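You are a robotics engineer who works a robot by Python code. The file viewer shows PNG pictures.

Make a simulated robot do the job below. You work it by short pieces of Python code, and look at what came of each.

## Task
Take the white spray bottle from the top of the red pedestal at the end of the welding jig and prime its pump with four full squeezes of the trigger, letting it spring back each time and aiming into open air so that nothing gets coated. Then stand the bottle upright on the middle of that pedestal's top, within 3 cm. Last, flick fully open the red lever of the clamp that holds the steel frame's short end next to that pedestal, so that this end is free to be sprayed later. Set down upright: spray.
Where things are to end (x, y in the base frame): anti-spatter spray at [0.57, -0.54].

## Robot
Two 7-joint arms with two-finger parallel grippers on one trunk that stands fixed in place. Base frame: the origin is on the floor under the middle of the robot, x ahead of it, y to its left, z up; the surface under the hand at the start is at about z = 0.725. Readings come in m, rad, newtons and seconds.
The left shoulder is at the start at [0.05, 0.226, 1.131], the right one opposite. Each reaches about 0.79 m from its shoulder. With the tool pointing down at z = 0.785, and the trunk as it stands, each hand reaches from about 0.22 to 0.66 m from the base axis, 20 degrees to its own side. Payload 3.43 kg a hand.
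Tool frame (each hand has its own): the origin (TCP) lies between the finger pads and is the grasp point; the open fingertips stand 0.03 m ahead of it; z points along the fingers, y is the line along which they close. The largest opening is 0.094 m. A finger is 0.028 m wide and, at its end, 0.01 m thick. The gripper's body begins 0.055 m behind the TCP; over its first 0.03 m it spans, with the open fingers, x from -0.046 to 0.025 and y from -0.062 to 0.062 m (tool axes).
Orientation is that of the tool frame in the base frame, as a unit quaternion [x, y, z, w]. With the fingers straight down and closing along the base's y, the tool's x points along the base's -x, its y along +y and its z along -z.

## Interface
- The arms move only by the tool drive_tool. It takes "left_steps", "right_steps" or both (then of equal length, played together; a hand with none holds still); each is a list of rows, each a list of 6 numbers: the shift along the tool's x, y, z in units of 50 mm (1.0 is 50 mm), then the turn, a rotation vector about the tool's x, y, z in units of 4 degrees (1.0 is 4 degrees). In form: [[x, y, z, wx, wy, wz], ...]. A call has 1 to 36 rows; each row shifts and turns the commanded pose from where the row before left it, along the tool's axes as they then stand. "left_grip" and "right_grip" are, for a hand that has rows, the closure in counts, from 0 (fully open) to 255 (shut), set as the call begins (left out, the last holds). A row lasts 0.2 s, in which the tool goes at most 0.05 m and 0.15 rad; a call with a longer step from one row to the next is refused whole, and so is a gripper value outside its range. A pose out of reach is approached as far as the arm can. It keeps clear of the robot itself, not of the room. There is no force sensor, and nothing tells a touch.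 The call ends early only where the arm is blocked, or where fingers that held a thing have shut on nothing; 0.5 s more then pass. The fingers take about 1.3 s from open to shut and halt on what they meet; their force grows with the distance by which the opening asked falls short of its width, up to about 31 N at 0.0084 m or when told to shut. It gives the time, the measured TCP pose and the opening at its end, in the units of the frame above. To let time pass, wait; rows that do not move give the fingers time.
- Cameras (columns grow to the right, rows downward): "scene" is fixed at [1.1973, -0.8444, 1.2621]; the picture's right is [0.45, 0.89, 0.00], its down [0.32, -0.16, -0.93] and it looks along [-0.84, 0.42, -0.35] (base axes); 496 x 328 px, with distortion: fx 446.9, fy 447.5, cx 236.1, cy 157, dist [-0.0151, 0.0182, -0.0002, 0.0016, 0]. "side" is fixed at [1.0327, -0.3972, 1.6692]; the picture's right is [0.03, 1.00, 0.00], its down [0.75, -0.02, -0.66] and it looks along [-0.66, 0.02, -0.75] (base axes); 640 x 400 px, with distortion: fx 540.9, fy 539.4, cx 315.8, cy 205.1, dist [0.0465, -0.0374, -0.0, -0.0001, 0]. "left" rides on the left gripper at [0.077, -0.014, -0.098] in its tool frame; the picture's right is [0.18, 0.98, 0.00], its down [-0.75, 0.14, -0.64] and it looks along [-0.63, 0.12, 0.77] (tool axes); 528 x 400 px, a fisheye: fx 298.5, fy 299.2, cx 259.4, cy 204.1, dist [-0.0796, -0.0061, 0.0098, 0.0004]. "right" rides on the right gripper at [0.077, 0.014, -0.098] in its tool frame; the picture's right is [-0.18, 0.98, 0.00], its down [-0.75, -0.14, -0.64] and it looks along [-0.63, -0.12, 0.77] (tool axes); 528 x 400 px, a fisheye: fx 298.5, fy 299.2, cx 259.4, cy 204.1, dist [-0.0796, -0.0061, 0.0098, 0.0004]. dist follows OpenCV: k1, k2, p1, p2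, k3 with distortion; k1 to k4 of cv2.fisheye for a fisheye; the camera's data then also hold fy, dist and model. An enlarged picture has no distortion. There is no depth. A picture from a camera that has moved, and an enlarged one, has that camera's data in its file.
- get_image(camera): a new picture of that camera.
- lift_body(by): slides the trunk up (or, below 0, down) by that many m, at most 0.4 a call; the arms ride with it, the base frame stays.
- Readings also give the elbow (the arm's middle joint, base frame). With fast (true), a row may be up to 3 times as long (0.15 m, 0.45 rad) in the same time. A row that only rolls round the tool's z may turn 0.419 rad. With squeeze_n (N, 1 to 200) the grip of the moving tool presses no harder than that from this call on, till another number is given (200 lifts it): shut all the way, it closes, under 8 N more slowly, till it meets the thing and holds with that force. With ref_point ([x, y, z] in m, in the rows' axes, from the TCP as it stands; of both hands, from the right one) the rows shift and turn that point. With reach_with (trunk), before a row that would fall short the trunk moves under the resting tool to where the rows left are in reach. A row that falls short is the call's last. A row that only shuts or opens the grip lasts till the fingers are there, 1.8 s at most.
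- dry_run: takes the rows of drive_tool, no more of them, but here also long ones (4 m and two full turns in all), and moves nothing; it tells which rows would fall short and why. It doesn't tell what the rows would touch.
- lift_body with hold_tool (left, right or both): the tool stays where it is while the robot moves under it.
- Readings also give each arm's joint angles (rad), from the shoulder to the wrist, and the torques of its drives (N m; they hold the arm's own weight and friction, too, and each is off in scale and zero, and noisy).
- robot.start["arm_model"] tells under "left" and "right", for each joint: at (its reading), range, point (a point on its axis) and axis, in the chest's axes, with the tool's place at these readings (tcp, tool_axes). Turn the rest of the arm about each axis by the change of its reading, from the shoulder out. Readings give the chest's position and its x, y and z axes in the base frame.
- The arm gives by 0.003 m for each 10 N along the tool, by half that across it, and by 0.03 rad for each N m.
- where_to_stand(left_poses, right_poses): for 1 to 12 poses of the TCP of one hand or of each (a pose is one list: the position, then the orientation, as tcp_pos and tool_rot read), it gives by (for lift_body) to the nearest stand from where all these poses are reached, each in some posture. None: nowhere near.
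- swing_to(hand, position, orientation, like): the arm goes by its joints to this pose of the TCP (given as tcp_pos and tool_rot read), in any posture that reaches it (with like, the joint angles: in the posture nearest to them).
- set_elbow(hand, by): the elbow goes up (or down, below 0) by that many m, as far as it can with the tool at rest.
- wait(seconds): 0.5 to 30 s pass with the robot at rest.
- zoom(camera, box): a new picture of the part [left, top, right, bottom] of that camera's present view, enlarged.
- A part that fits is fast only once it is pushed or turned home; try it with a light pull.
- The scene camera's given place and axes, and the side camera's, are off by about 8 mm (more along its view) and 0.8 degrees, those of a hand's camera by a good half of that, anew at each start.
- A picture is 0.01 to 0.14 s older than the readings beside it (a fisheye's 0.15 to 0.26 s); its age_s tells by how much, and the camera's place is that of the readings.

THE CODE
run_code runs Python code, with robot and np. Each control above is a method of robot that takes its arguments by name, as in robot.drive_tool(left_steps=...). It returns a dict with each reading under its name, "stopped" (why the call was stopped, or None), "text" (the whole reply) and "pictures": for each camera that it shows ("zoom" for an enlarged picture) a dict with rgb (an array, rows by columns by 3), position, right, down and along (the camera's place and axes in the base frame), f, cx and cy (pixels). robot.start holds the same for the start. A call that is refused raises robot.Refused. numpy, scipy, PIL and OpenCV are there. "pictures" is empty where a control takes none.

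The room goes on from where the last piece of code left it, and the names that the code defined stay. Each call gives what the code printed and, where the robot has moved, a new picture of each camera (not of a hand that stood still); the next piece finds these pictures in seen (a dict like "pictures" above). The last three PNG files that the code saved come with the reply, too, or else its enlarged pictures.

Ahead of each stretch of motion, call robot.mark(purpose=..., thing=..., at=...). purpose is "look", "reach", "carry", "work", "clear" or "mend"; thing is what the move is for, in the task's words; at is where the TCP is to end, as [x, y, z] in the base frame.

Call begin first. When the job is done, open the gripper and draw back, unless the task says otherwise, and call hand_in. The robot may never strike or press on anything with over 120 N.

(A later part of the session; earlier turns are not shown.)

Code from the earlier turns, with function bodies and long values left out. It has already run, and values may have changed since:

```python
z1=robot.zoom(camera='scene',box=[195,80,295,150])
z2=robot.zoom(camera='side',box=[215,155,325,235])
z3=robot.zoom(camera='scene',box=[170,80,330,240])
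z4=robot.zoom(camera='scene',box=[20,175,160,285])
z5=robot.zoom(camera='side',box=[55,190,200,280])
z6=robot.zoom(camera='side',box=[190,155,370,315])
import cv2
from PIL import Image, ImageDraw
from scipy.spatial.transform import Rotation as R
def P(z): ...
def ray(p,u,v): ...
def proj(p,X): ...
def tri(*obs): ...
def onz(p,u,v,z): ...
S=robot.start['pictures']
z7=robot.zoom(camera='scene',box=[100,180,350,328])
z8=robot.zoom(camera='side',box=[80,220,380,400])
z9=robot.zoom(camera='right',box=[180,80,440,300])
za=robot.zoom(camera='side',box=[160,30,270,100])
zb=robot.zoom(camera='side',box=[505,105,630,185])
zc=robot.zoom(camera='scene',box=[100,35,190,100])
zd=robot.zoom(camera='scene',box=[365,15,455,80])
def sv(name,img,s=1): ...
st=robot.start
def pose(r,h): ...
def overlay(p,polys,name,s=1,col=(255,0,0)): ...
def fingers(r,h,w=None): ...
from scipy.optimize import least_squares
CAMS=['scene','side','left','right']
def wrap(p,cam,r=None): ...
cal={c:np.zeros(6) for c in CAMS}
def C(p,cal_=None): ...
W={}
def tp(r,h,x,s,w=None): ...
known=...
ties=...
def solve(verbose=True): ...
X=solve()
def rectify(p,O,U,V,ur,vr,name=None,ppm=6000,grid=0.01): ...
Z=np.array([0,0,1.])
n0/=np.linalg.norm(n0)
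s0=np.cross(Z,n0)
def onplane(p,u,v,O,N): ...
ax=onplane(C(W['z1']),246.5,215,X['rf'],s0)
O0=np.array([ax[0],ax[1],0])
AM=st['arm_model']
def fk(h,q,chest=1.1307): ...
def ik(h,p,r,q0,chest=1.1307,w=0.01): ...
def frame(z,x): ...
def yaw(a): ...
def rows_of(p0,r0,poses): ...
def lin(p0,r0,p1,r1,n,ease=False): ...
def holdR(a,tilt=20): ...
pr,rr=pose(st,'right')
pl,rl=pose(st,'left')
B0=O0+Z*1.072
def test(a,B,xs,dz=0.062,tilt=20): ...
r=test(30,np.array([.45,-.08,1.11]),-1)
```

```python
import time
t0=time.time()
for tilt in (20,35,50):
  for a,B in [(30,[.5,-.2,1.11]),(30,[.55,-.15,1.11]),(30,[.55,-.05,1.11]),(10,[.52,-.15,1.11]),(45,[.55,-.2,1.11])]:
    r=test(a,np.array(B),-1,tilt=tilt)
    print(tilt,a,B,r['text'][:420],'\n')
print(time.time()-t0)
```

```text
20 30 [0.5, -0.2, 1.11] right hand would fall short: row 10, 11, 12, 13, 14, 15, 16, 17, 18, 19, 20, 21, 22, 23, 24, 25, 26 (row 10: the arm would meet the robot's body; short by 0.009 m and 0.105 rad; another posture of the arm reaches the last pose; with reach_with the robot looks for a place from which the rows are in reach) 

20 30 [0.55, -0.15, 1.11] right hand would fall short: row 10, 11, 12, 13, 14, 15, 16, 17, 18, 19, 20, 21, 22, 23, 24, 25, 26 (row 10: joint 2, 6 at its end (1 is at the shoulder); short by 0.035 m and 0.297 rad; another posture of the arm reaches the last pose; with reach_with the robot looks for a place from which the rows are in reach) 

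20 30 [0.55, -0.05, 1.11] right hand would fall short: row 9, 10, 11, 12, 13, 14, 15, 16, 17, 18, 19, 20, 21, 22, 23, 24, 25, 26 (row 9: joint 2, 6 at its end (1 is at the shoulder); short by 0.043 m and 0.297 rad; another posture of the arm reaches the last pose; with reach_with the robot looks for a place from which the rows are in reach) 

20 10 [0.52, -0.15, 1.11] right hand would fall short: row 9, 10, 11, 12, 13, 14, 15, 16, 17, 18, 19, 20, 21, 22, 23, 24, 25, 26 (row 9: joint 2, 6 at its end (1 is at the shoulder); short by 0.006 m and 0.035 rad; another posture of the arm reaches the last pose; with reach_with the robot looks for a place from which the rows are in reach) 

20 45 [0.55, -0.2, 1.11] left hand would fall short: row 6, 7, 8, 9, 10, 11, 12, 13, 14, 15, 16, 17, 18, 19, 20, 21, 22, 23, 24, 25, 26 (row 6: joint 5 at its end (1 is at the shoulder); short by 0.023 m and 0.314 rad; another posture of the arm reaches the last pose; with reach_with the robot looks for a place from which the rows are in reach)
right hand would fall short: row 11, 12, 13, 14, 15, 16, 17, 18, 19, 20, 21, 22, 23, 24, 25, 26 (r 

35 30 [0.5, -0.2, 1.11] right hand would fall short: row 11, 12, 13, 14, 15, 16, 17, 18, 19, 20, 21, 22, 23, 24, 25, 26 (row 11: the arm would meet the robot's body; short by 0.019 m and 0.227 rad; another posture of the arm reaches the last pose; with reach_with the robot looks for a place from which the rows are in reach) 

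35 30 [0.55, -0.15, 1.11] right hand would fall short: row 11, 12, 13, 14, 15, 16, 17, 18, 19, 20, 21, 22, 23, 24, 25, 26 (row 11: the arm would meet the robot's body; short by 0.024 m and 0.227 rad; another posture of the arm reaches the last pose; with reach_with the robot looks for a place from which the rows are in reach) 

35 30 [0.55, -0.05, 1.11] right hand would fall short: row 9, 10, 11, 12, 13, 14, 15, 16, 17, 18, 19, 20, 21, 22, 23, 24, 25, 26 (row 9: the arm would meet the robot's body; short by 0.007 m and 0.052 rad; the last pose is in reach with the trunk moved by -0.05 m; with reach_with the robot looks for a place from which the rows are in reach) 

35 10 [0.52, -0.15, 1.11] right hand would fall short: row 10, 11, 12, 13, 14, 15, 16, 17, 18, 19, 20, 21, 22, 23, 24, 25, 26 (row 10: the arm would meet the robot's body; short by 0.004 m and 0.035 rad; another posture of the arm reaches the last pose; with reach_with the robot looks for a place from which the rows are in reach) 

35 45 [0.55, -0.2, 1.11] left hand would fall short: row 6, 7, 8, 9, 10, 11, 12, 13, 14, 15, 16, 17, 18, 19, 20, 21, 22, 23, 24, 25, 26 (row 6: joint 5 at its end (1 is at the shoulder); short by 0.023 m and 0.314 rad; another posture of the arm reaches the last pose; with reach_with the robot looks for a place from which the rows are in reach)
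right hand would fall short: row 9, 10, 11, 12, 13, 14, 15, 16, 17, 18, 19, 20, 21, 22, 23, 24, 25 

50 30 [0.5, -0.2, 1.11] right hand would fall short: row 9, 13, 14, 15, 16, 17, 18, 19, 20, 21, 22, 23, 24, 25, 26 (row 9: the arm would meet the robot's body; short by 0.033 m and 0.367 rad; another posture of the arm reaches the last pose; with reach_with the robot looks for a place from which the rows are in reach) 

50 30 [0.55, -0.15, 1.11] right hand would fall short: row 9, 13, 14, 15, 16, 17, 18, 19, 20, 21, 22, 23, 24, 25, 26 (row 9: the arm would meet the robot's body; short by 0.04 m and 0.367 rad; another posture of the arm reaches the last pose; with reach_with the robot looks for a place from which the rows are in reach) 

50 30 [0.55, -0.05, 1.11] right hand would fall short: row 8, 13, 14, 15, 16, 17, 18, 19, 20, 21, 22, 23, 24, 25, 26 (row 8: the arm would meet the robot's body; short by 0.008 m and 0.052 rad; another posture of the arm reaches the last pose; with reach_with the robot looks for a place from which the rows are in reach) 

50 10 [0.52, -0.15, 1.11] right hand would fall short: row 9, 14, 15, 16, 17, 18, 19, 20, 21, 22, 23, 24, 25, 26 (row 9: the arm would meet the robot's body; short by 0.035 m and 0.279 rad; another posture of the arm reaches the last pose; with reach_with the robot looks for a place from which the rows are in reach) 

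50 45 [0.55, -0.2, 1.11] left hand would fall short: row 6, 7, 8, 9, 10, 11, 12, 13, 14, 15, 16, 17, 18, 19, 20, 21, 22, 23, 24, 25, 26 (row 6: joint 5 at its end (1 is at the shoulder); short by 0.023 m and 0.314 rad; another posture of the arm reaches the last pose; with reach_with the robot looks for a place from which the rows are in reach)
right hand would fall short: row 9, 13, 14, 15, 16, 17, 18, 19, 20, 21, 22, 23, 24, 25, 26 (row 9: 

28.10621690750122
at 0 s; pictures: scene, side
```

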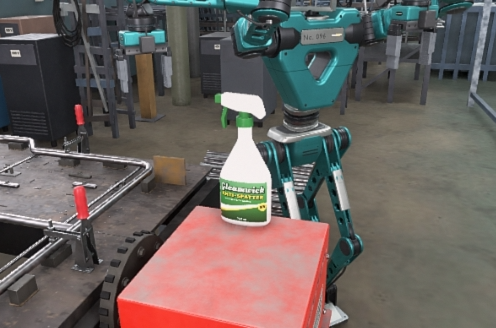

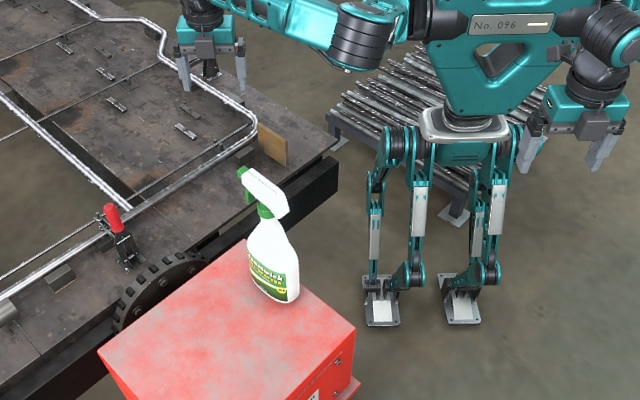

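```python
def swivel(pts):
    s,e,w=pts[1],pts[3],pts[5];d=(w-s)/np.linalg.norm(w-s)
    up=Z-d*d[2];up/=np.linalg.norm(up);lf=np.cross(up,d)
    return np.degrees(np.arctan2((e-s)@lf,(e-s)@up))
def Rv(a,t):
    K=np.array([[0,-a[2],a[1]],[a[2],0,-a[0]],[-a[1],a[0],0]]);return np.eye(3)+np.sin(t)*K+(1-np.cos(t))*K@K
AX={h:np.array(AM[h]['axis'])/np.linalg.norm(AM[h]['axis'],axis=1)[:,None] for h in AM}
def fkj(h,q,chest):
    m=AM[h];Rm=np.eye(3);t=np.array([0,0,chest]);pts=[];axs=[]
    for i in range(7):
        p=np.array(m['point'][i]);pts.append(Rm@p+t);axs.append(Rm@AX[h][i])
        A=Rv(AX[h][i],q[i]-m['at'][i]);t=t+Rm@(p-A@p);Rm=Rm@A
    tcp=Rm@np.array(m['tcp'])+t;pts=np.array(pts);axs=np.array(axs)
    J=np.vstack([np.cross(axs,tcp-pts).T,axs.T])
    return tcp,Rm@np.array(m['tool_axes']).T,pts,J
def ikn(h,p,r,q,chest,it=40):
    q=np.array(q,float);Rt=r.as_matrix()
    for _ in range(it):
        a,b,pts,J=fkj(h,q,chest)
        e=np.r_[p-a,R.from_matrix(Rt@b.T).as_rotvec()]
        if np.linalg.norm(e)<1e-4: break
        dq=J.T@np.linalg.solve(J@J.T+1e-4*np.eye(6),e);q+=dq*min(1,0.6/np.abs(dq).max())
    return q,np.linalg.norm(e),pts
rng=np.random.default_rng(0)
def postures(h,p,r,chest=1.1307,N=250,show=True):
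    rg=np.array(AM[h]['range']);best={}
    for _ in range(N):
        q,e,pts=ikn(h,p,r,rng.uniform(rg[:,0],rg[:,1]),chest,20)
        if e>1e-3: continue
        q=(q+np.pi)%(2*np.pi)-np.pi;m=np.minimum(q-rg[:,0],rg[:,1]-q).min()
        if m<0: continue
        k=int(round(swivel(pts)/30))*30
        if k not in best or m>best[k][0]: best[k]=(m,q,pts[3])
    if show:
        for k in sorted(best): print('  ',k,round(best[k][0],2),best[k][1].round(2),best[k][2].round(2))
    return best
for ch in (1.1307,1.23):
    print('chest',ch)
    print('start');postures('right',pr+Z*(ch-1.1307),rr,ch)
    print('pre');postures('right',B0+Z*.06,holdR(-135),ch)
    print('grasp');postures('right',B0,holdR(-135),ch)
    print('sq');postures('right',np.array([.47,-.1,1.1]),holdR(30),ch)
    print('place');postures('right',np.array([.569,-.537,1.072]),holdR(-25),ch)
```

```text
chest 1.1307
start
   -90 0.26 [ 1.08  2.31 -0.96  1.9   1.95 -1.67 -0.29] [-0.11 -0.46  1.23]
   -60 0.19 [ 0.93  2.38 -0.95  1.9  -1.1   1.56  2.8 ] [-0.11 -0.45  1.26]
   30 0.42 [2.55 0.16 1.62 1.9  0.65 1.14 1.32] [ 0.22 -0.29  1.38]
   60 0.58 [ 2.21  0.18  1.42  1.9  -2.17 -1.4  -2.07] [ 0.29 -0.3   1.31]
   90 0.32 [ 1.89  0.25  1.25  1.9  -1.94 -1.68 -2.22] [ 0.32 -0.32  1.23]
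pre
   -60 0.17 [-0.69  2.4   0.58  1.16 -1.13  1.84  2.42] [ 0.21 -0.42  1.3 ]
   -30 0.04 [-0.61  2.52  0.31  1.16  2.21 -1.72 -0.79] [ 0.21 -0.4   1.32]
   30 0.3 [ 2.28 -0.1   2.18  1.16  0.37  1.49  1.6 ] [ 0.29 -0.21  1.32]
   60 0.24 [ 2.17 -0.16  1.96  1.16  0.58  1.55  1.48] [ 0.3  -0.19  1.29]
   90 0.2 [ 1.85 -0.2   1.4   1.16 -2.09 -1.79 -1.89] [ 0.34 -0.18  1.22]
   120 0.09 [ 1.72 -0.16  1.17  1.16 -1.9  -1.91 -1.94] [ 0.35 -0.19  1.18]
grasp
   -90 0.09 [ 2.16  0.94 -2.12  1.27 -1.43  1.92  2.56] [ 0.22 -0.46  1.23]
   -60 0.24 [-0.77  2.33  0.6   1.27  1.96 -1.73 -0.63] [ 0.21 -0.44  1.28]
   -30 0.08 [-0.67  2.49  0.28  1.27 -0.95  1.57  2.42] [ 0.22 -0.41  1.31]
   30 0.28 [ 2.22 -0.12  2.22  1.27  0.42  1.34  1.6 ] [ 0.3 -0.2  1.3]
   60 0.27 [ 2.2  -0.13  2.19  1.27  0.44  1.35  1.59] [ 0.3 -0.2  1.3]
   90 0.16 [ 1.91 -0.24  1.7   1.27 -2.24 -1.54 -1.8 ] [ 0.33 -0.17  1.23]
   120 0.15 [ 1.57 -0.2   1.15  1.27 -1.79 -1.86 -1.95] [ 0.35 -0.18  1.14]
sq
   -120 0.27 [ 1.62  0.59 -1.13  1.8   1.49 -1.74 -2.48] [ 0.31 -0.38  1.15]
   -90 0.66 [ 2.07  0.64 -1.72  1.8  -1.35  1.35  0.63] [ 0.28 -0.39  1.25]
   -60 0.72 [ 2.18  0.62 -1.85  1.8  -1.28  1.27  0.61] [ 0.27 -0.39  1.27]
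   -30 0.23 [ 2.54  0.44 -2.33  1.8   2.24 -0.94 -2.72] [ 0.22 -0.34  1.35]
place
   -150 0.24 [ 1.4   0.86 -0.63  0.92 -2.31  1.76  0.23] [ 0.26 -0.45  1.11]
   -120 0.41 [ 1.64  0.97 -1.21  0.92 -1.92  1.6   0.33] [ 0.24 -0.47  1.15]
   -90 0.6 [ 1.98  0.98 -1.87  0.92 -1.54  1.41  0.36] [ 0.22 -0.47  1.2 ]
   -60 0.39 [ 2.12  0.94 -2.18  0.92 -1.35  1.32  0.34] [ 0.22 -0.46  1.22]
   -30 0.16 [-0.81  2.4   0.29  0.92 -0.8   1.1   0.22] [ 0.23 -0.43  1.27]
   30 0.35 [ 2.14  0.19  2.22  0.92  0.82  1.1  -0.45] [ 0.31 -0.3   1.28]
   60 0.54 [ 2.05  0.14  2.03  0.92  1.05  1.18 -0.52] [ 0.32 -0.29  1.26]
   90 0.49 [ 1.76  0.09  1.44  0.92  1.68  1.48 -0.58] [ 0.34 -0.27  1.19]
   120 0.4 [ 1.64  0.12  1.2   0.92 -1.21 -1.6   2.59] [ 0.35 -0.28  1.16]
   150 0.22 [ 1.46  0.24  0.79  0.92 -0.76 -1.79  2.71] [ 0.34 -0.31  1.11]
   180 0.01 [ 1.31  0.49  0.23  0.92 -0.07 -1.91  3.  ] [ 0.31 -0.37  1.08]
chest 1.23
start
   -120 0.01 [ 1.55  2.13 -1.09  1.9  -1.4   2.    2.95] [-0.1  -0.49  1.24]
   -90 0.27 [ 1.11  2.29 -0.97  1.9   1.93 -1.7  -0.28] [-0.11 -0.46  1.32]
   -60 0.17 [ 0.9   2.39 -0.95  1.9   2.06 -1.53 -0.35] [-0.11 -0.44  1.37]
   0 0.07 [2.9  0.21 1.82 1.9  0.22 0.99 1.7 ] [ 0.12 -0.31  1.51]
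   30 0.44 [ 2.48  0.16  1.58  1.9  -2.42 -1.18 -1.88] [ 0.23 -0.29  1.46]
   60 0.58 [ 2.18  0.18  1.41  1.9  -2.15 -1.42 -2.09] [ 0.29 -0.3   1.4 ]
   90 0.42 [ 2.    0.22  1.31  1.9  -2.01 -1.58 -2.18] [ 0.31 -0.31  1.36]
pre
   -90 0.16 [ 2.08  0.98 -2.1   1.32  1.68 -1.85 -0.55] [ 0.22 -0.47  1.31]
   -60 0.27 [-0.82  2.3   0.59  1.32  1.93 -1.65 -0.6 ] [ 0.22 -0.44  1.36]
   -30 0.15 [-0.74  2.42  0.35  1.32 -1.03  1.53  2.49] [ 0.22 -0.42  1.39]
   30 0.19 [ 2.23 -0.06  2.37  1.32  0.3   1.21  1.7 ] [ 0.3  -0.22  1.41]
   60 0.26 [ 2.13 -0.14  2.19  1.32  0.5   1.26  1.58] [ 0.31 -0.2   1.38]
   90 0.16 [ 1.55 -0.24  1.27  1.32 -1.82 -1.74 -1.93] [ 0.35 -0.17  1.23]
   120 0.19 [ 1.48 -0.21  1.16  1.32 -1.72 -1.82 -1.94] [ 0.35 -0.18  1.21]
grasp
   -90 0.22 [ 1.87  1.02 -1.96  1.35 -1.56  1.79  2.64] [ 0.22 -0.48  1.27]
   -60 0.31 [ 2.01  0.98 -2.18  1.35 -1.45  1.7   2.63] [ 0.22 -0.47  1.3 ]
   -30 0.13 [-0.83  2.44  0.29  1.35 -1.01  1.37  2.52] [ 0.24 -0.42  1.37]
   30 0.26 [ 2.08 -0.1   2.3   1.35  0.47  1.12  1.64] [ 0.32 -0.21  1.37]
   60 0.27 [ 2.04 -0.14  2.23  1.35  0.56  1.14  1.59] [ 0.33 -0.2   1.36]
   90 0.14 [ 1.45 -0.26  1.32  1.36 -1.74 -1.66 -1.9 ] [ 0.35 -0.17  1.2 ]
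   120 0.19 [ 1.33 -0.22  1.13  1.35  1.56  1.78  1.23] [ 0.34 -0.18  1.17]
sq
   -150 0.01 [ 1.01  0.39 -0.68  1.91 -2.19  1.99  0.49] [ 0.3  -0.33  1.09]
   -120 0.41 [ 1.4   0.64 -1.2   1.91 -1.84  1.6   0.68] [ 0.3  -0.39  1.19]
   -90 0.61 [ 1.71  0.68 -1.58  1.91 -1.67  1.35  0.72] [ 0.3  -0.4   1.26]
   -60 0.61 [ 2.    0.64 -1.92  1.91 -1.51  1.11  0.73] [ 0.28 -0.39  1.33]
   -30 0.1 [ 2.41  0.38 -2.47  1.91 -1.1   0.67  0.57] [ 0.25 -0.33  1.43]
place
   -150 0.35 [ 1.06  0.82 -0.36  1.02 -2.44  1.66  0.22] [ 0.24 -0.44  1.14]
   -120 0.59 [ 1.38  1.03 -1.14  1.02 -1.93  1.42  0.39] [ 0.22 -0.48  1.21]
   -90 0.73 [ 1.65  1.05 -1.63  1.02 -1.68  1.28  0.42] [ 0.22 -0.48  1.24]
   -60 0.31 [ 1.98  0.99 -2.25  1.02 -1.34  1.09  0.41] [ 0.22 -0.47  1.29]
   -30 0.19 [-0.96  2.34  0.32  1.02 -0.86  0.88  0.28] [ 0.24 -0.44  1.34]
   30 0.29 [ 1.99  0.19  2.28  1.02  0.95  0.91 -0.56] [ 0.32 -0.3   1.34]
   60 0.5 [ 1.87  0.11  2.04  1.02 -1.89 -1.04  2.5 ] [ 0.34 -0.28  1.31]
   90 0.47 [ 1.48  0.07  1.33  1.02 -1.16 -1.45  2.52] [ 0.35 -0.26  1.21]
   120 0.47 [ 1.46  0.07  1.3   1.02  2.01  1.46 -0.61] [ 0.35 -0.27  1.2 ]
   150 0.34 [ 1.24  0.19  0.86  1.02  2.48  1.67 -0.45] [ 0.33 -0.3   1.15]
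at 0 s; pictures: none, as the robot has not moved
```

```python
def carry(B0_,a0,B1,a1,n=8,tilt=20):
    k=0.19*np.sin(np.radians(tilt));W0=B0_-k*yaw(a0);W1=B1-k*yaw(a1)
    return [(W0+(W1-W0)*t+k*yaw(a0+(a1-a0)*t),holdR(a0+(a1-a0)*t,tilt)) for t in np.arange(1,n+1)/n]
def test(a,B,xs,dz=0.062,tilt=20,**kw):
    n=yaw(a);s=np.cross(Z,n)
    Rp=lin(pr,rr,B0+Z*.07,holdR(-135,tilt),4)+[(B0,holdR(-135,tilt)),(B0+Z*.04,holdR(-135,tilt))]
    Rp+=carry(B0+Z*.04,-135,B,a,8,tilt)
    T=B-Z*dz+n*0.014;rL=frame(-s,Z*xs)
    Lp=[(pl,rl)]*6+lin(pl,rl,T+s*.12,rL,8)
    Lp+=lin(T+s*.12,rL,T,rL,12);Rp+=[Rp[-1]]*12
    return robot.dry_run(left_steps=rows_of(pl,rl,Lp),right_steps=rows_of(pr,rr,Rp),**kw)
for a,B in [(45,[.56,-.31,1.11]),(35,[.58,-.29,1.11]),(30,[.6,-.27,1.11]),(30,[.58,-.32,1.11])]:
  for xs in (1,-1):
    print(a,B,xs,test(a,np.array(B),xs)['text'][:600],'\n')
for z in (0,.15,.5,.8,.9):
    print(z,onz(C(W['left0']),462,241,z),onz(C(W['left0']),500,370,z),onz(C(W['left0']),177,212,z))
```

```text
45 [0.56, -0.31, 1.11] 1 every row is in reach 

45 [0.56, -0.31, 1.11] -1 left hand would fall short: row 13, 14, 15, 16, 17, 18, 19, 20, 21, 22, 23, 24, 25, 26 (row 13: joint 5 at its end (1 is at the shoulder); short by 0.009 m and 0.07 rad; another posture of the arm reaches the last pose; with reach_with the robot looks for a place from which the rows are in reach) 

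35 [0.58, -0.29, 1.11] 1 every row is in reach 

35 [0.58, -0.29, 1.11] -1 every row is in reach 

30 [0.6, -0.27, 1.11] 1 every row is in reach 

30 [0.6, -0.27, 1.11] -1 every row is in reach 

30 [0.58, -0.32, 1.11] 1 every row is in reach 

30 [0.58, -0.32, 1.11] -1 every row is in reach 

0 [1.4511 1.7587 0.    ] [12.4269 18.2794  0.    ] [ 1.5172 -0.2942  0.    ]
0.15 [1.3183 1.5393 0.15  ] [10.944  16.0278  0.15  ] [ 1.3763 -0.2611  0.15  ]
0.5 [1.0084 1.0273 0.5   ] [ 7.4838 10.7741  0.5   ] [ 1.0474 -0.1839  0.5   ]
0.8 [0.7427 0.5884 0.8   ] [4.518  6.2709 0.8   ] [ 0.7655 -0.1177  0.8   ]
0.9 [0.6542 0.4421 0.9   ] [3.5294 4.7698 0.9   ] [ 0.6715 -0.0956  0.9   ]
at 0 s; pictures: scene, side
```

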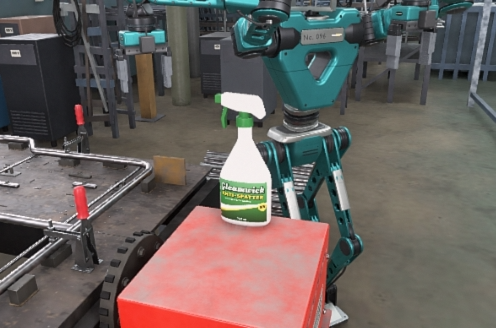

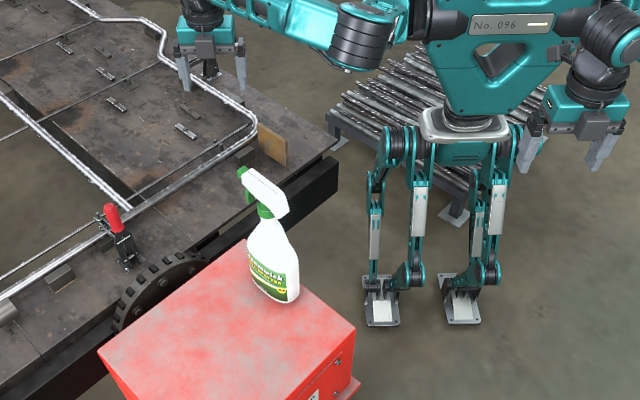

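```python
for dz in (0.045,0.03,0.0,-0.05):
    print(dz,test(35,np.array([.58,-.29,1.11]),1,dz=dz)['text'][:500])
for xs in (1,-1):
  try: print(test(35,np.array([.58,-.29,1.11]),xs,right_grip=185,left_grip=130)['text'][:500])
  except Exception as e: print(repr(e))
ze=robot.zoom(camera='left',box=[380,180,528,400])
zf=robot.zoom(camera='left',box=[0,130,220,400])
```

```text
0.045 every row is in reach
0.03 every row is in reach
0.0 every row is in reach
-0.05 every row is in reach
every row is in reach
every row is in reach
at 0 s; pictures: scene, side, 049_zoom.png, 050_zoom.png
```

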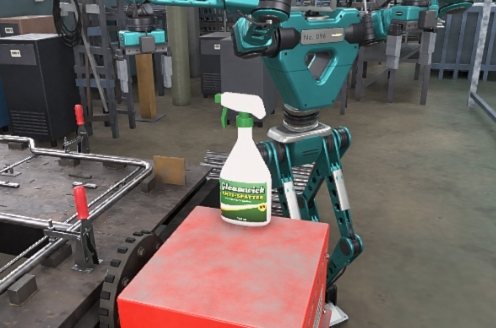

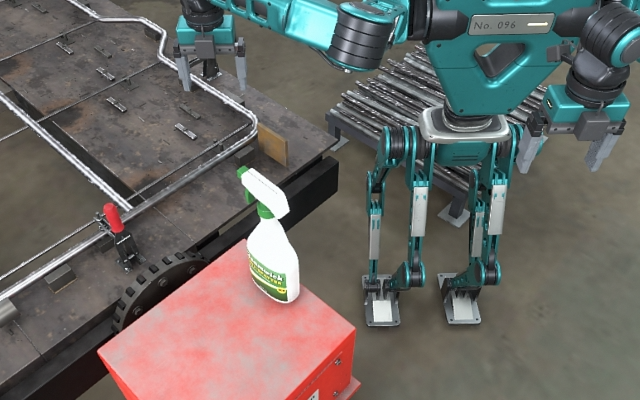

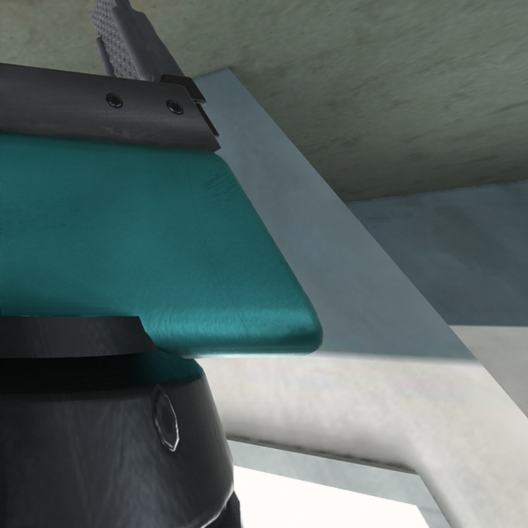

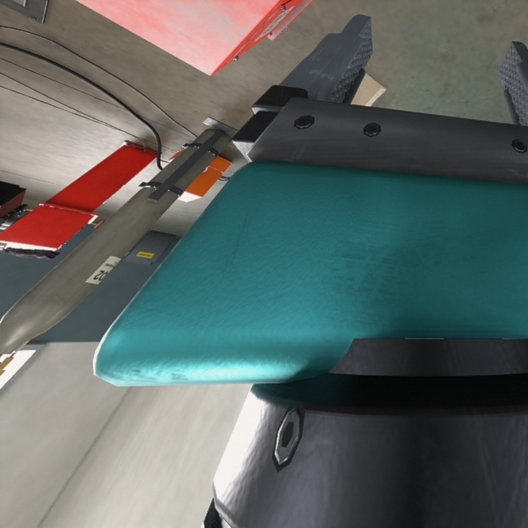

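```python
def test2(dz,ang=45):
    d=yaw(ang);T=pl-Z*dz;rT=frame(d,-Z)
    M=np.array([.68,-.45,1.0]);rM=frame(yaw(-20)-0.3*Z,-Z-yaw(-20))
    Rp=lin(pr,rr,M,rM,6)+lin(M,rM,T-d*.15,rT,8)+lin(T-d*.15,rT,T,rT,15)
    return robot.dry_run(right_steps=rows_of(pr,rr,Rp))['text']
for ang in (90,70):
  for dz in (0.15,0.062,0.045,0.0,-0.06):
    print(ang,dz,test2(dz,ang)[:400])
```

```text
90 0.15 right hand would fall short: row 6, 7, 13, 14, 15, 16, 17, 18, 19, 20, 21, 22, 23, 24, 25, 26, 27, 28, 29 (row 6: joint 5 at its end (1 is at the shoulder); short by 0.013 m and 0.035 rad; another posture of the arm reaches the last pose; with reach_with the robot looks for a place from which the rows are in reach)
90 0.062 right hand would fall short: row 6, 7, 14, 15, 16, 17, 18, 19, 20, 21, 22, 23, 24, 25, 26, 27, 28, 29 (row 6: joint 5 at its end (1 is at the shoulder); short by 0.013 m and 0.035 rad; another posture of the arm reaches the last pose; with reach_with the robot looks for a place from which the rows are in reach)
90 0.045 right hand would fall short: row 6, 7, 14, 15, 16, 17, 18, 19, 20, 21, 22, 23, 24, 25, 26, 27, 28, 29 (row 6: joint 5 at its end (1 is at the shoulder); short by 0.013 m and 0.035 rad; another posture of the arm reaches the last pose; with reach_with the robot looks for a place from which the rows are in reach)
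90 0.0 right hand would fall short: row 6, 7, 14, 15, 16, 17, 18, 19, 20, 21, 22, 23, 24, 25, 26, 27, 28, 29 (row 6: joint 5 at its end (1 is at the shoulder); short by 0.013 m and 0.035 rad; another posture of the arm reaches the last pose; with reach_with the robot looks for a place from which the rows are in reach)
90 -0.06 right hand would fall short: row 6, 7, 14, 15, 16, 17, 18, 19, 20, 21, 22, 23, 24, 25, 26, 27, 28, 29 (row 6: joint 5 at its end (1 is at the shoulder); short by 0.013 m and 0.035 rad; another posture of the arm reaches the last pose; with reach_with the robot looks for a place from which the rows are in reach)
70 0.15 right hand would fall short: row 6, 7, 8, 13, 14, 15, 16, 17, 18, 19, 20, 21, 22, 23, 24, 25, 26, 27, 28, 29 (row 6: joint 5 at its end (1 is at the shoulder); short by 0.013 m and 0.035 rad; another posture of the arm reaches the last pose; with reach_with the robot looks for a place from which the rows are in reach)
70 0.062 right hand would fall short: row 6, 7, 14, 15, 16, 17, 18, 19, 20, 21, 22, 23, 24, 25, 26, 27, 28, 29 (row 6: joint 5 at its end (1 is at the shoulder); short by 0.013 m and 0.035 rad; another posture of the arm reaches the last pose; with reach_with the robot looks for a place from which the rows are in reach)
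70 0.045 right hand would fall short: row 6, 7, 14, 15, 16, 17, 18, 19, 20, 21, 22, 23, 24, 25, 26, 27, 28, 29 (row 6: joint 5 at its end (1 is at the shoulder); short by 0.013 m and 0.035 rad; another posture of the arm reaches the last pose; with reach_with the robot looks for a place from which the rows are in reach)
70 0.0 right hand would fall short: row 6, 7, 14, 15, 16, 17, 18, 19, 20, 21, 22, 23, 24, 25, 26, 27, 28, 29 (row 6: joint 5 at its end (1 is at the shoulder); short by 0.013 m and 0.035 rad; another posture of the arm reaches the last pose; with reach_with the robot looks for a place from which the rows are in reach)
70 -0.06 right hand would fall short: row 6, 7, 16, 17, 18, 19, 20, 21, 22, 23, 24, 25, 26, 27, 28, 29 (row 6: joint 5 at its end (1 is at the shoulder); short by 0.013 m and 0.035 rad; another posture of the arm reaches the last pose; with reach_with the robot looks for a place from which the rows are in reach)
at 0 s; pictures: scene, side
```

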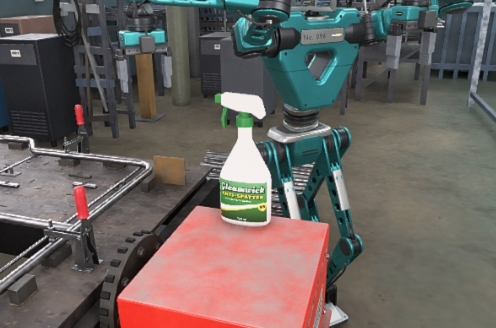

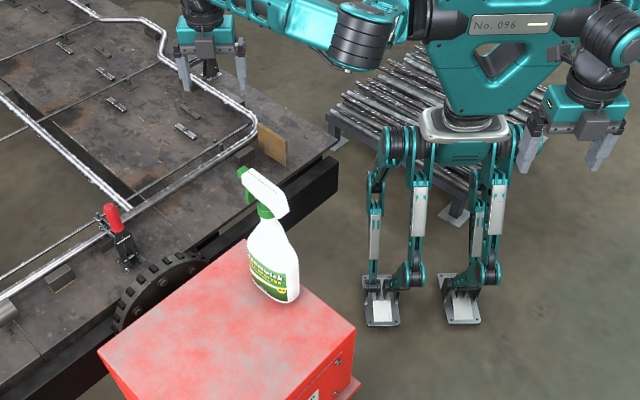

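```python
def PL(p,r): return [float(v) for v in np.r_[p,r.as_quat()]]
for dz in (0.15,0.062,0.05,0.04,0.0,-0.06,-0.1):
    d=yaw(90);T=pl-Z*dz;rT=frame(d,-Z)
    a=robot.where_to_stand(right_poses=[PL(T,rT)])['text']
    B=np.array([.58,-.29,1.11]);n=yaw(35);s=np.cross(Z,n)
    b=robot.where_to_stand(right_poses=[PL(B,holdR(35))],left_poses=[PL(B-Z*dz+n*.014,frame(-s,Z))])['text']
    print(dz,a,'|',b)
```

```text
0.15 by: 0.0 | by: -0.1
0.062 by: 0.0 | by: 0.0
0.05 by: 0.0 | by: 0.0
0.04 by: 0.0 | by: 0.0
0.0 by: 0.0 | by: 0.0
-0.06 by: 0.0 | by: 0.1
-0.1 by: 0.0 | by: 0.1
at 0 s; pictures: scene, side
```

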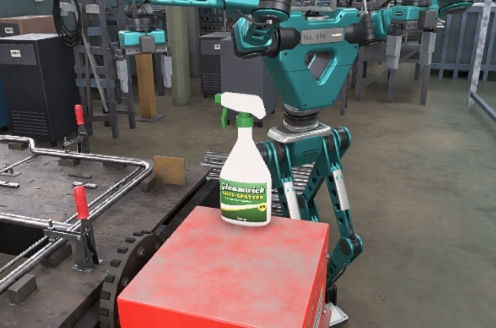

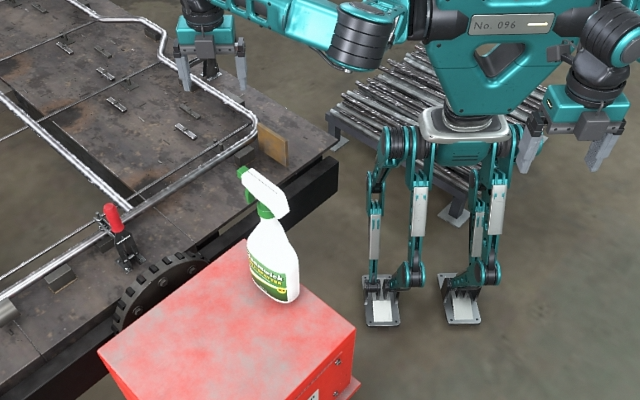

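```python
from math import comb
cmd={'right':(pr,rr),'left':(pl,rl)}
last=st
def bez(ps):
    ps=np.array(ps);k=len(ps)-1
    return lambda t:sum(comb(k,i)*t**i*(1-t)**(k-i)*ps[i] for i in range(k+1))
def rot(r0,r1,t0=0,t1=1):
    w=(r1*r0.inv()).as_rotvec()
    return lambda t:R.from_rotvec(w*np.clip((t-t0)/(t1-t0),0,1))*r0
def timed(fp,fr,v=0.04,w=0.13,n=None,ramp=2.0):
    ts=np.linspace(0,1,201);ps=[fp(t) for t in ts];rs=[fr(t) for t in ts]
    c=np.r_[0,np.cumsum([max(np.linalg.norm(ps[i+1]-ps[i])/v,(rs[i+1]*rs[i].inv()).magnitude()/w,1e-9) for i in range(200)])]
    if n is None: n=int(np.ceil(c[-1]+ramp))
    k=np.arange(n)+0.5;sp=np.minimum(1,np.minimum(k,n-k)/max(ramp,1e-6));s=np.cumsum(sp)/sp.sum()*c[-1]
    return [(fp(t),fr(t)) for t in np.interp(s,c,ts)]
def drive(right=None,left=None,dry=False,**kw):
    global last
    a={}
    if right: a['right_steps']=rows_of(*cmd['right'],right)
    if left: a['left_steps']=rows_of(*cmd['left'],left)
    if dry: return robot.dry_run(**a)['text']
    r=robot.drive_tool(**a,**kw);last=r
    for h,pp in (('right',right),('left',left)):
        if pp:
            p,q=pose(r,h)
            print(h,'t',r['time_s'],'pos',p,'err mm',((p-pp[-1][0])*1000).round(1),'rot deg',np.degrees((q*pp[-1][1].inv()).as_rotvec()).round(2),'w',r[h+'_gripper_width'],'q',r[h+'_joint angles'],'tq',r[h+'_joint torques'])
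            cmd[h]=pp[-1] if not r['stopped'] else (p,q)
    if r['stopped']: print('STOPPED',r['stopped'],r['text'])
    return r
a0=-135.1
G0=O0+Z*1.074-n0*0.0036
RG=holdR(a0)
pre=G0+Z*0.055
path=timed(bez([pr,pr+(pre-pr)*.4+Z*.05,pre+Z*.03+n0*.03,pre]),rot(rr,RG,0,0.9))
print(len(path),drive(right=path,dry=True))
robot.mark(purpose='reach',thing='white spray bottle',at=[float(v) for v in G0])
r=drive(right=path,right_grip=85)
print(r['text'])
y1=robot.zoom(camera='scene',box=[185,45,305,150]);y2=robot.zoom(camera='side',box=[205,120,335,235])
```

```text
11 every row is in reach
right t 2.7 pos [ 0.4615 -0.4547  1.1266] err mm [ 0.5 -1.  -2.4] rot deg [0.17 0.02 0.08] w 0.0629 q [1.784, -0.19, 1.307, 1.157, 1.141, 1.838, 1.237] tq [14.52, -0.7, -5.66, 0.11, -0.36, -0.06, 0.07]
time_s: 2.7
left_tcp_pos: [0.4447, -0.0149, 1.1208]
left_tool_rot: [-0.001, 1.0, 0.001, 0.0]
left_gripper_width: 0.0941
left_joint angles: [1.932, 0.141, -1.475, 1.328, -1.251, 1.792, -1.901]
left_joint torques: [12.97, 1.17, 5.51, -1.31, 0.15, 0.0, -0.15]
left_elbow: [0.3343, 0.251, 1.2392]
right_tcp_pos: [0.4615, -0.4547, 1.1266]
right_tool_rot: [-0.377, 0.91, -0.065, -0.16]
right_gripper_width: 0.0629
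right_joint angles: [1.784, -0.19, 1.307, 1.157, 1.141, 1.838, 1.237]
right_joint torques: [14.52, -0.7, -5.66, 0.11, -0.36, -0.06, 0.07]
right_elbow: [0.3438, -0.1853, 1.1992]
right joints allow a turn about the tool's z of: [1.745, -4.712]
trunk travel left (down, up): [-0.159, 0.108]
chest position: [0.0004, -0.0013, 1.1322]
chest axes: [[1.0, 0.0, 0.0], [0.0, 1.0, -0.0001], [0.0, 0.0001, 1.0]]
at 3 s; pictures: scene, right, side, 080_zoom.png, 081_zoom.png
```

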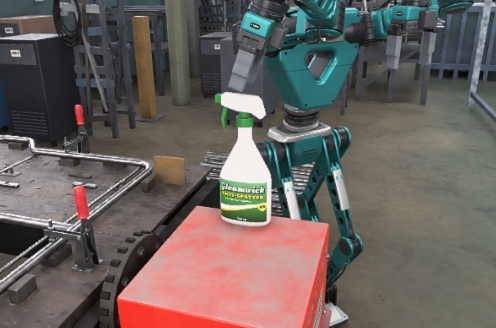

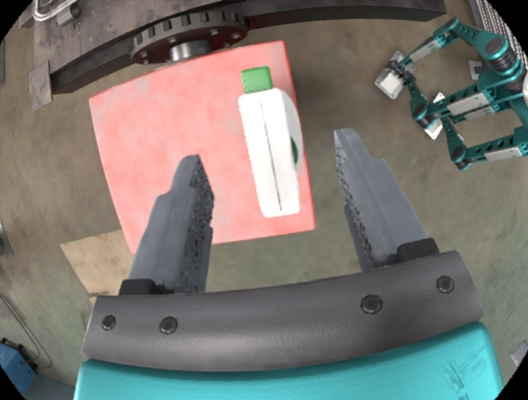

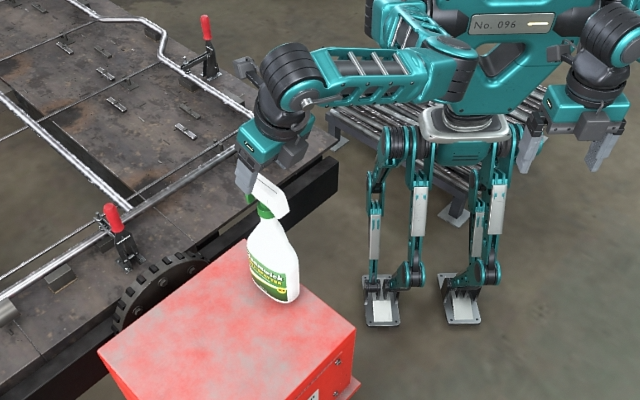

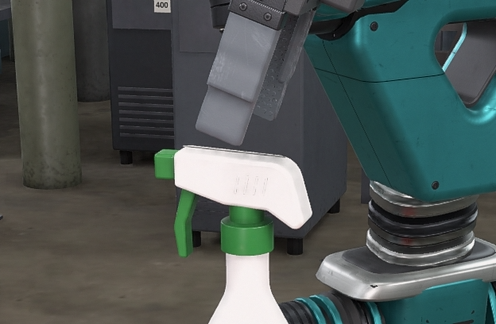

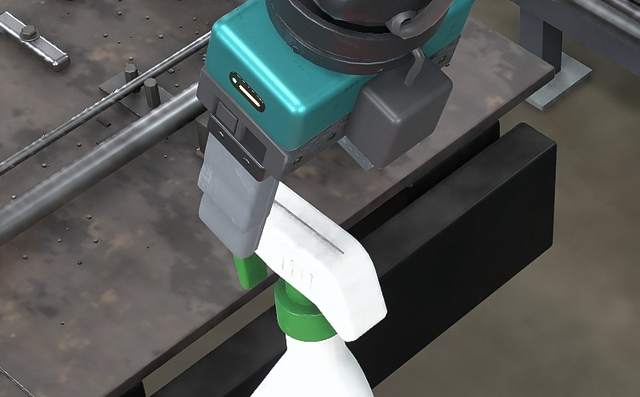

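```python
r1=last
y3=robot.zoom(camera='right',box=[160,50,380,240])
W['y1']=wrap(P(y1),'scene');W['y2']=wrap(P(y2),'side');W['y3']=wrap(P(y3),'right',r1)
W['right1']=wrap(robot.get_image(camera='right')['pictures']['right'],'right',r1)
polys=fingers(r1,'right')+[[X['rf'],X['rb']]]
overlay(C(W['y1']),polys,'a.png',2);overlay(C(W['y2']),polys,'b.png',2);overlay(C(W['y3']),polys+[[X['A']],[X['B']]],'c.png',2)
print(robot.get_image(camera='scene').keys())
```

```text
dict_keys(['stopped', 'text', 'taken', 'pictures'])
at 3 s; pictures: a.png, b.png, c.png
```

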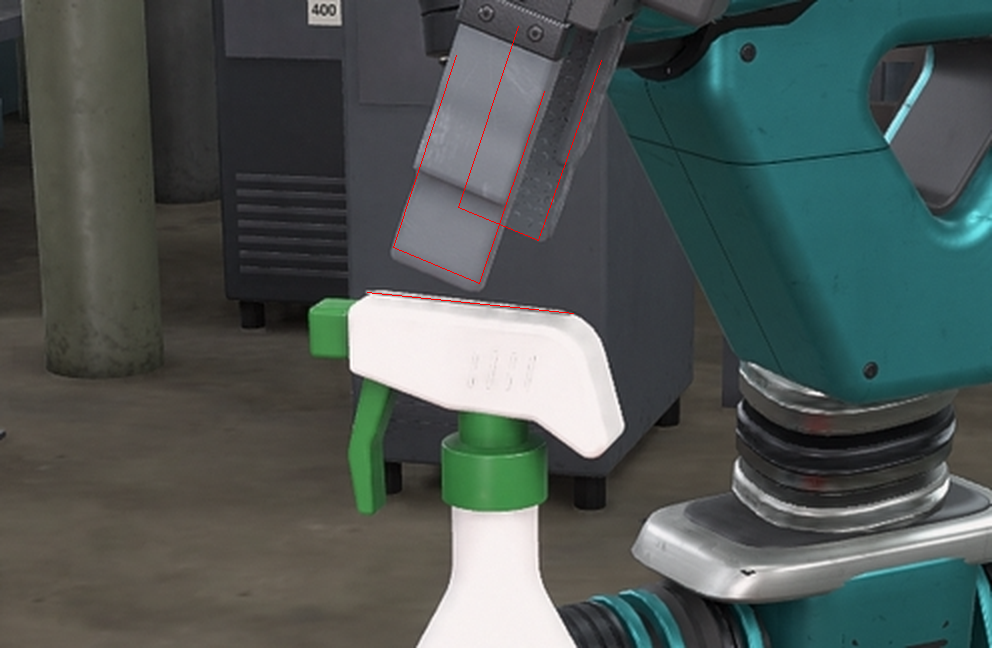

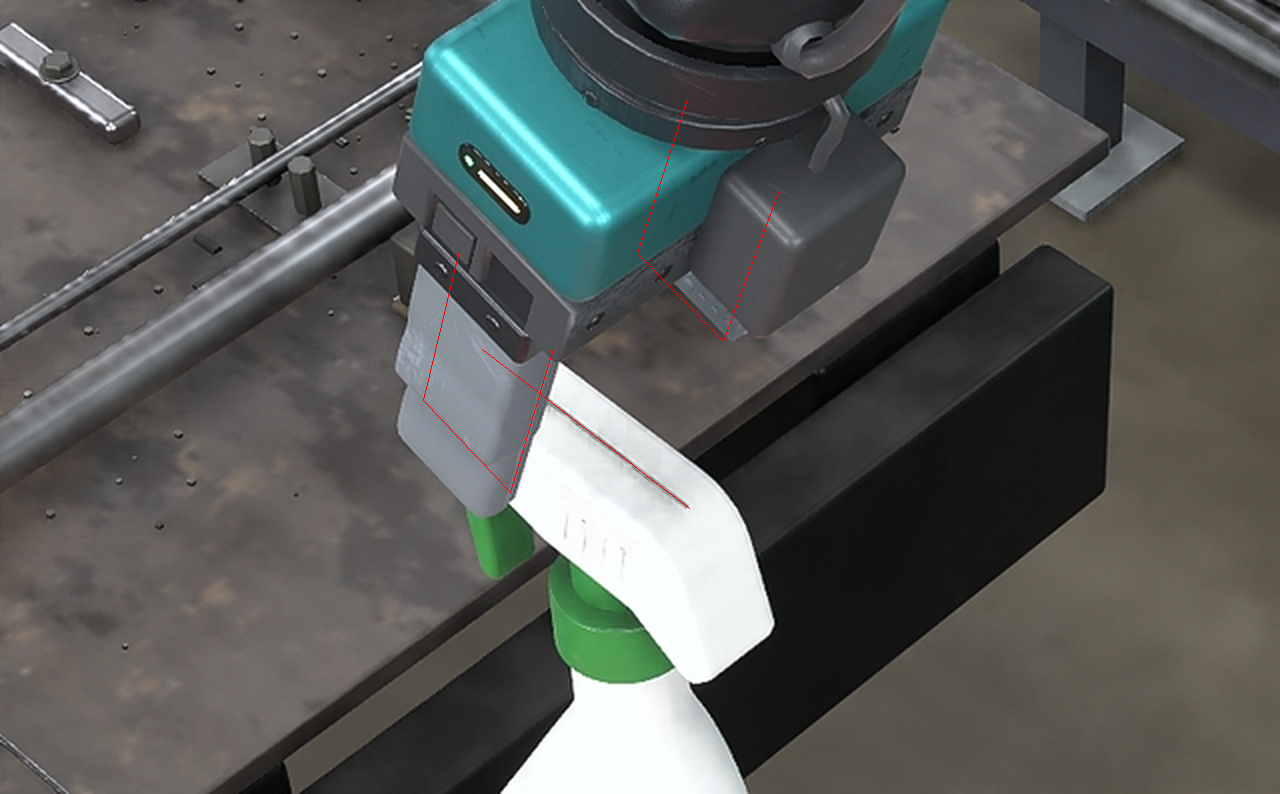

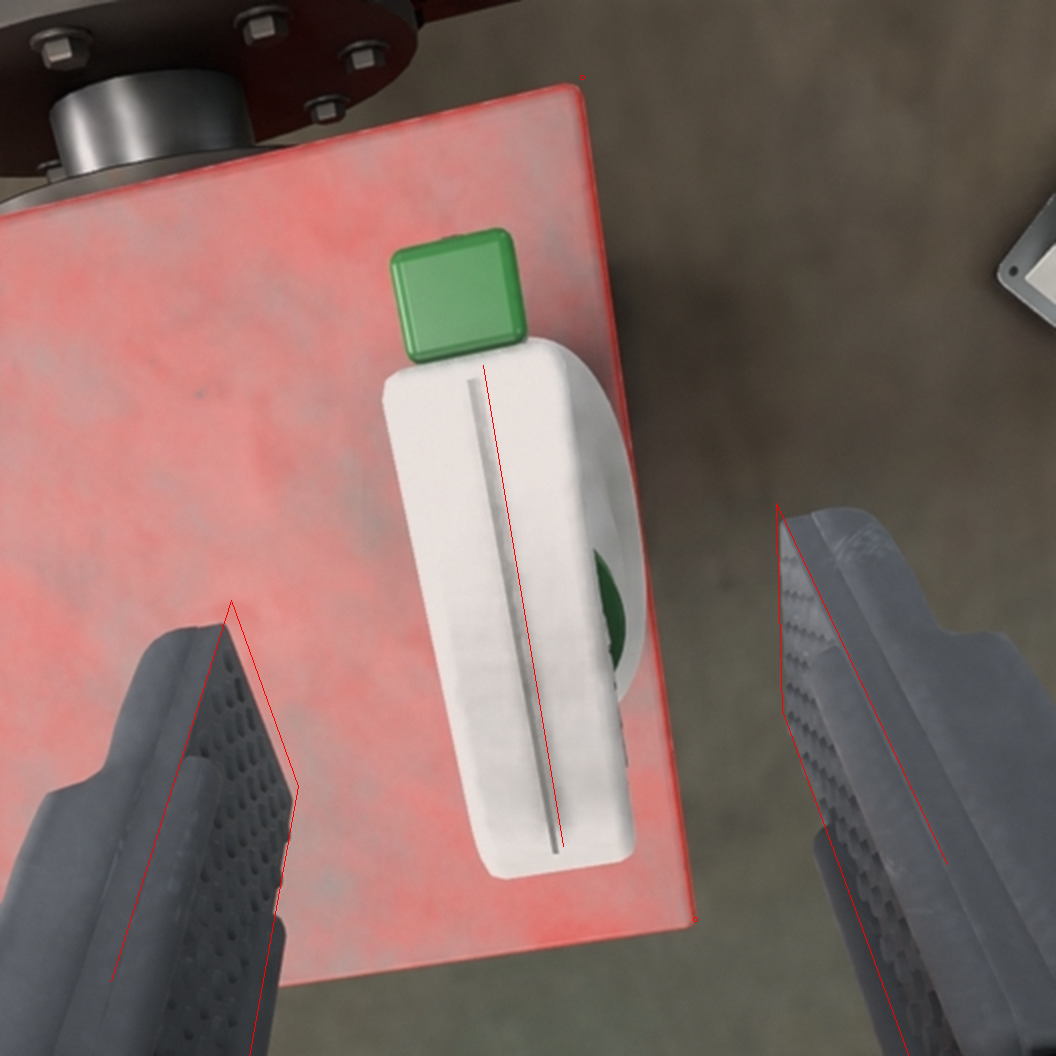

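```python
G=G0+Z*0.001
r=drive(right=lin(pre,RG,G,RG,4,True))
p,q=pose(r,'right')
if np.linalg.norm(p-G0)<0.004 and not r['stopped']:
    r=drive(right=[(G,RG)],right_grip=255)
rg_=r
y4=robot.zoom(camera='scene',box=[195,70,295,150]);y5=robot.zoom(camera='scene',box=[170,70,330,240])
```

```text
right t 3.9 pos [ 0.4614 -0.4519  1.0746] err mm [ 0.4  1.8 -0.4] rot deg [0.17 0.02 0.08] w 0.0629 q [1.688, -0.232, 1.342, 1.257, 1.197, 1.749, 1.236] tq [13.82, -0.05, -5.92, 0.43, -0.34, -0.13, 0.08]
right t 4.8 pos [ 0.4608 -0.4539  1.0751] err mm [-0.2 -0.2  0.1] rot deg [-0.18  0.23 -0.01] w 0.0284 q [1.686, -0.234, 1.339, 1.255, 1.194, 1.749, 1.237] tq [13.65, -0.08, -5.56, 0.23, -0.36, -0.03, 0.07]
at 5 s; pictures: scene, right, side, 088_zoom.png, 089_zoom.png
```

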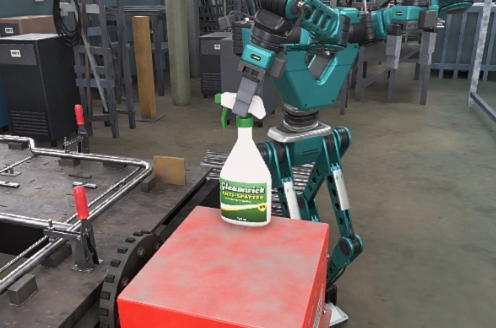

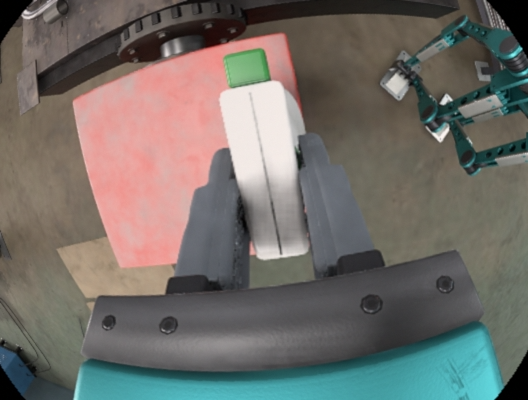

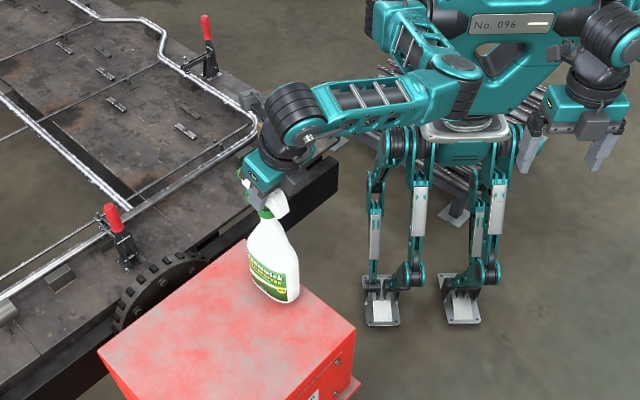

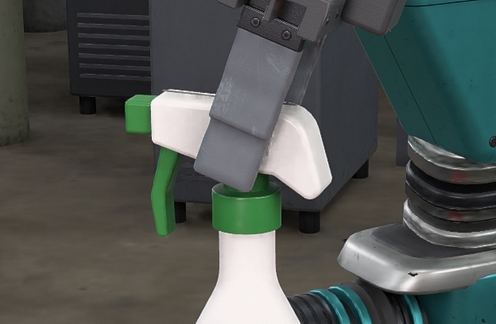

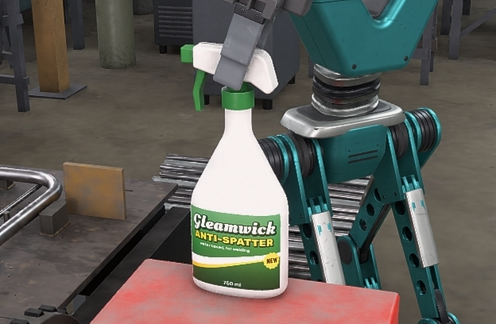

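```python
GB=[180,30,360,280]
gref=robot.zoom(camera='right',box=GB)
pg,qg=pose(rg_,'right')
# bottle frame (u=nozzle, s, up; z as on the pedestal) in the tool frame
RB0=R.from_matrix(np.array([n0,s0,Z]).T)
def bottle(r):
    p,q=pose(r,'right');d=q*qg.inv()
    return p+d.apply(O0-pg),d*RB0
def sim(h,poses,q=None):
    q=np.array(last[h+'_joint angles']) if q is None else q;out=[]
    for p,r in poses:
        q,e,pts=ikn(h,p,r,q,last['chest position'][2]);out.append(np.r_[q,pts[3]])
    return np.array(out)
def carrypath(a1,B1,n=None):
    k=0.19*np.sin(np.radians(20));W0=G-k*yaw(a0);W1=B1-k*yaw(a1)
    def u(t): return np.clip((t-0.08)/0.92,0,1)
    def fp(t):
        p=W0+(W1-W0)*u(t)+k*yaw(a0+(a1-a0)*u(t));h=min(1,t/0.2);p[2]=G[2]+(B1[2]-G[2])*(1-(1-h)**2);return p
    return timed(fp,lambda t:holdR(a0+(a1-a0)*u(t)),v=0.02,w=0.135,n=n,ramp=2.5)
for a1,B1 in [(30,[.59,-.285,1.115]),(35,[.585,-.29,1.115]),(25,[.6,-.28,1.115])]:
    B1=np.array(B1);Rp=carrypath(a1,B1);print(a1,len(Rp),drive(right=Rp,dry=True))
    o=sim('right',Rp);print(o[-1].round(2),o[:,1].min(),o[:,5].max())
    n=yaw(a1);s=np.cross(Z,n);T=B1-Z*.065+n*.016+s*.012
    for xs in (1,-1):
        rL=frame(-s,Z*xs)
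        Lp=timed(bez([pl,T+s*.2,T+s*.08]),rot(rl,rL))+lin(T+s*.08,rL,T,rL,4)
        o=sim('left',Lp);print('  ',xs,len(Lp),drive(left=Lp,dry=True)[:200],o[-5].round(2),o[-1].round(2))
```

```text
30 26 every row is in reach
[ 1.97 -0.4   1.7   1.19  1.58  1.63 -1.27  0.32 -0.13  1.24] -0.3994223509887207 1.7790310655277082
   1 25 every row is in reach [ 1.66  0.05 -1.97  1.34 -0.89 -0.41 -0.46  0.35  0.22  1.15] [ 1.5  -0.23 -1.79  0.81 -1.51 -0.2   0.02  0.34  0.14  1.11]
   -1 21 every row is in reach [ 1.24  0.09 -1.39  1.34 -3.1   0.17 -1.97  0.34  0.23  1.04] [ 1.31 -0.23 -1.4   0.81 -3.09 -0.03 -1.96  0.33  0.14  1.06]
35 26 every row is in reach
[ 1.98 -0.38  1.72  1.19  1.57  1.66 -1.37  0.32 -0.13  1.24] -0.3792054165272266 1.7771701196310812
   1 26 every row is in reach [ 0.9  -0.07 -0.96  1.41 -2.73  0.4   0.29  0.29  0.19  0.95] [ 1.12 -0.29 -1.07  0.89 -2.57  0.16  0.26  0.31  0.12  1.02]
   -1 20 every row is in reach [ 1.28  0.08 -1.46  1.41 -3.35  0.35 -1.67  0.34  0.23  1.05] [ 1.28 -0.23 -1.39  0.89 -3.42  0.13 -1.66  0.33  0.14  1.05]
25 25 every row is in reach
[ 1.95 -0.4   1.69  1.15  1.59  1.61 -1.15  0.32 -0.12  1.24] -0.40428422677763715 1.7788713327733243
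   1 25 every row is in reach [ 1.26  0.09 -1.37  1.21 -1.08  0.07 -0.84  0.34  0.23  1.04] [ 1.19 -0.32 -0.96  0.64 -1.08  0.34 -1.28  0.32  0.11  1.04]
   -1 21 every row is in reach [ 1.33  0.1  -1.49  1.21 -2.64 -0.04 -2.31  0.35  0.24  1.06] [ 1.44 -0.26 -1.68  0.64 -2.59 -0.26 -2.16  0.34  0.13  1.09]
at 5 s; pictures: scene, side, 091_zoom.png
```

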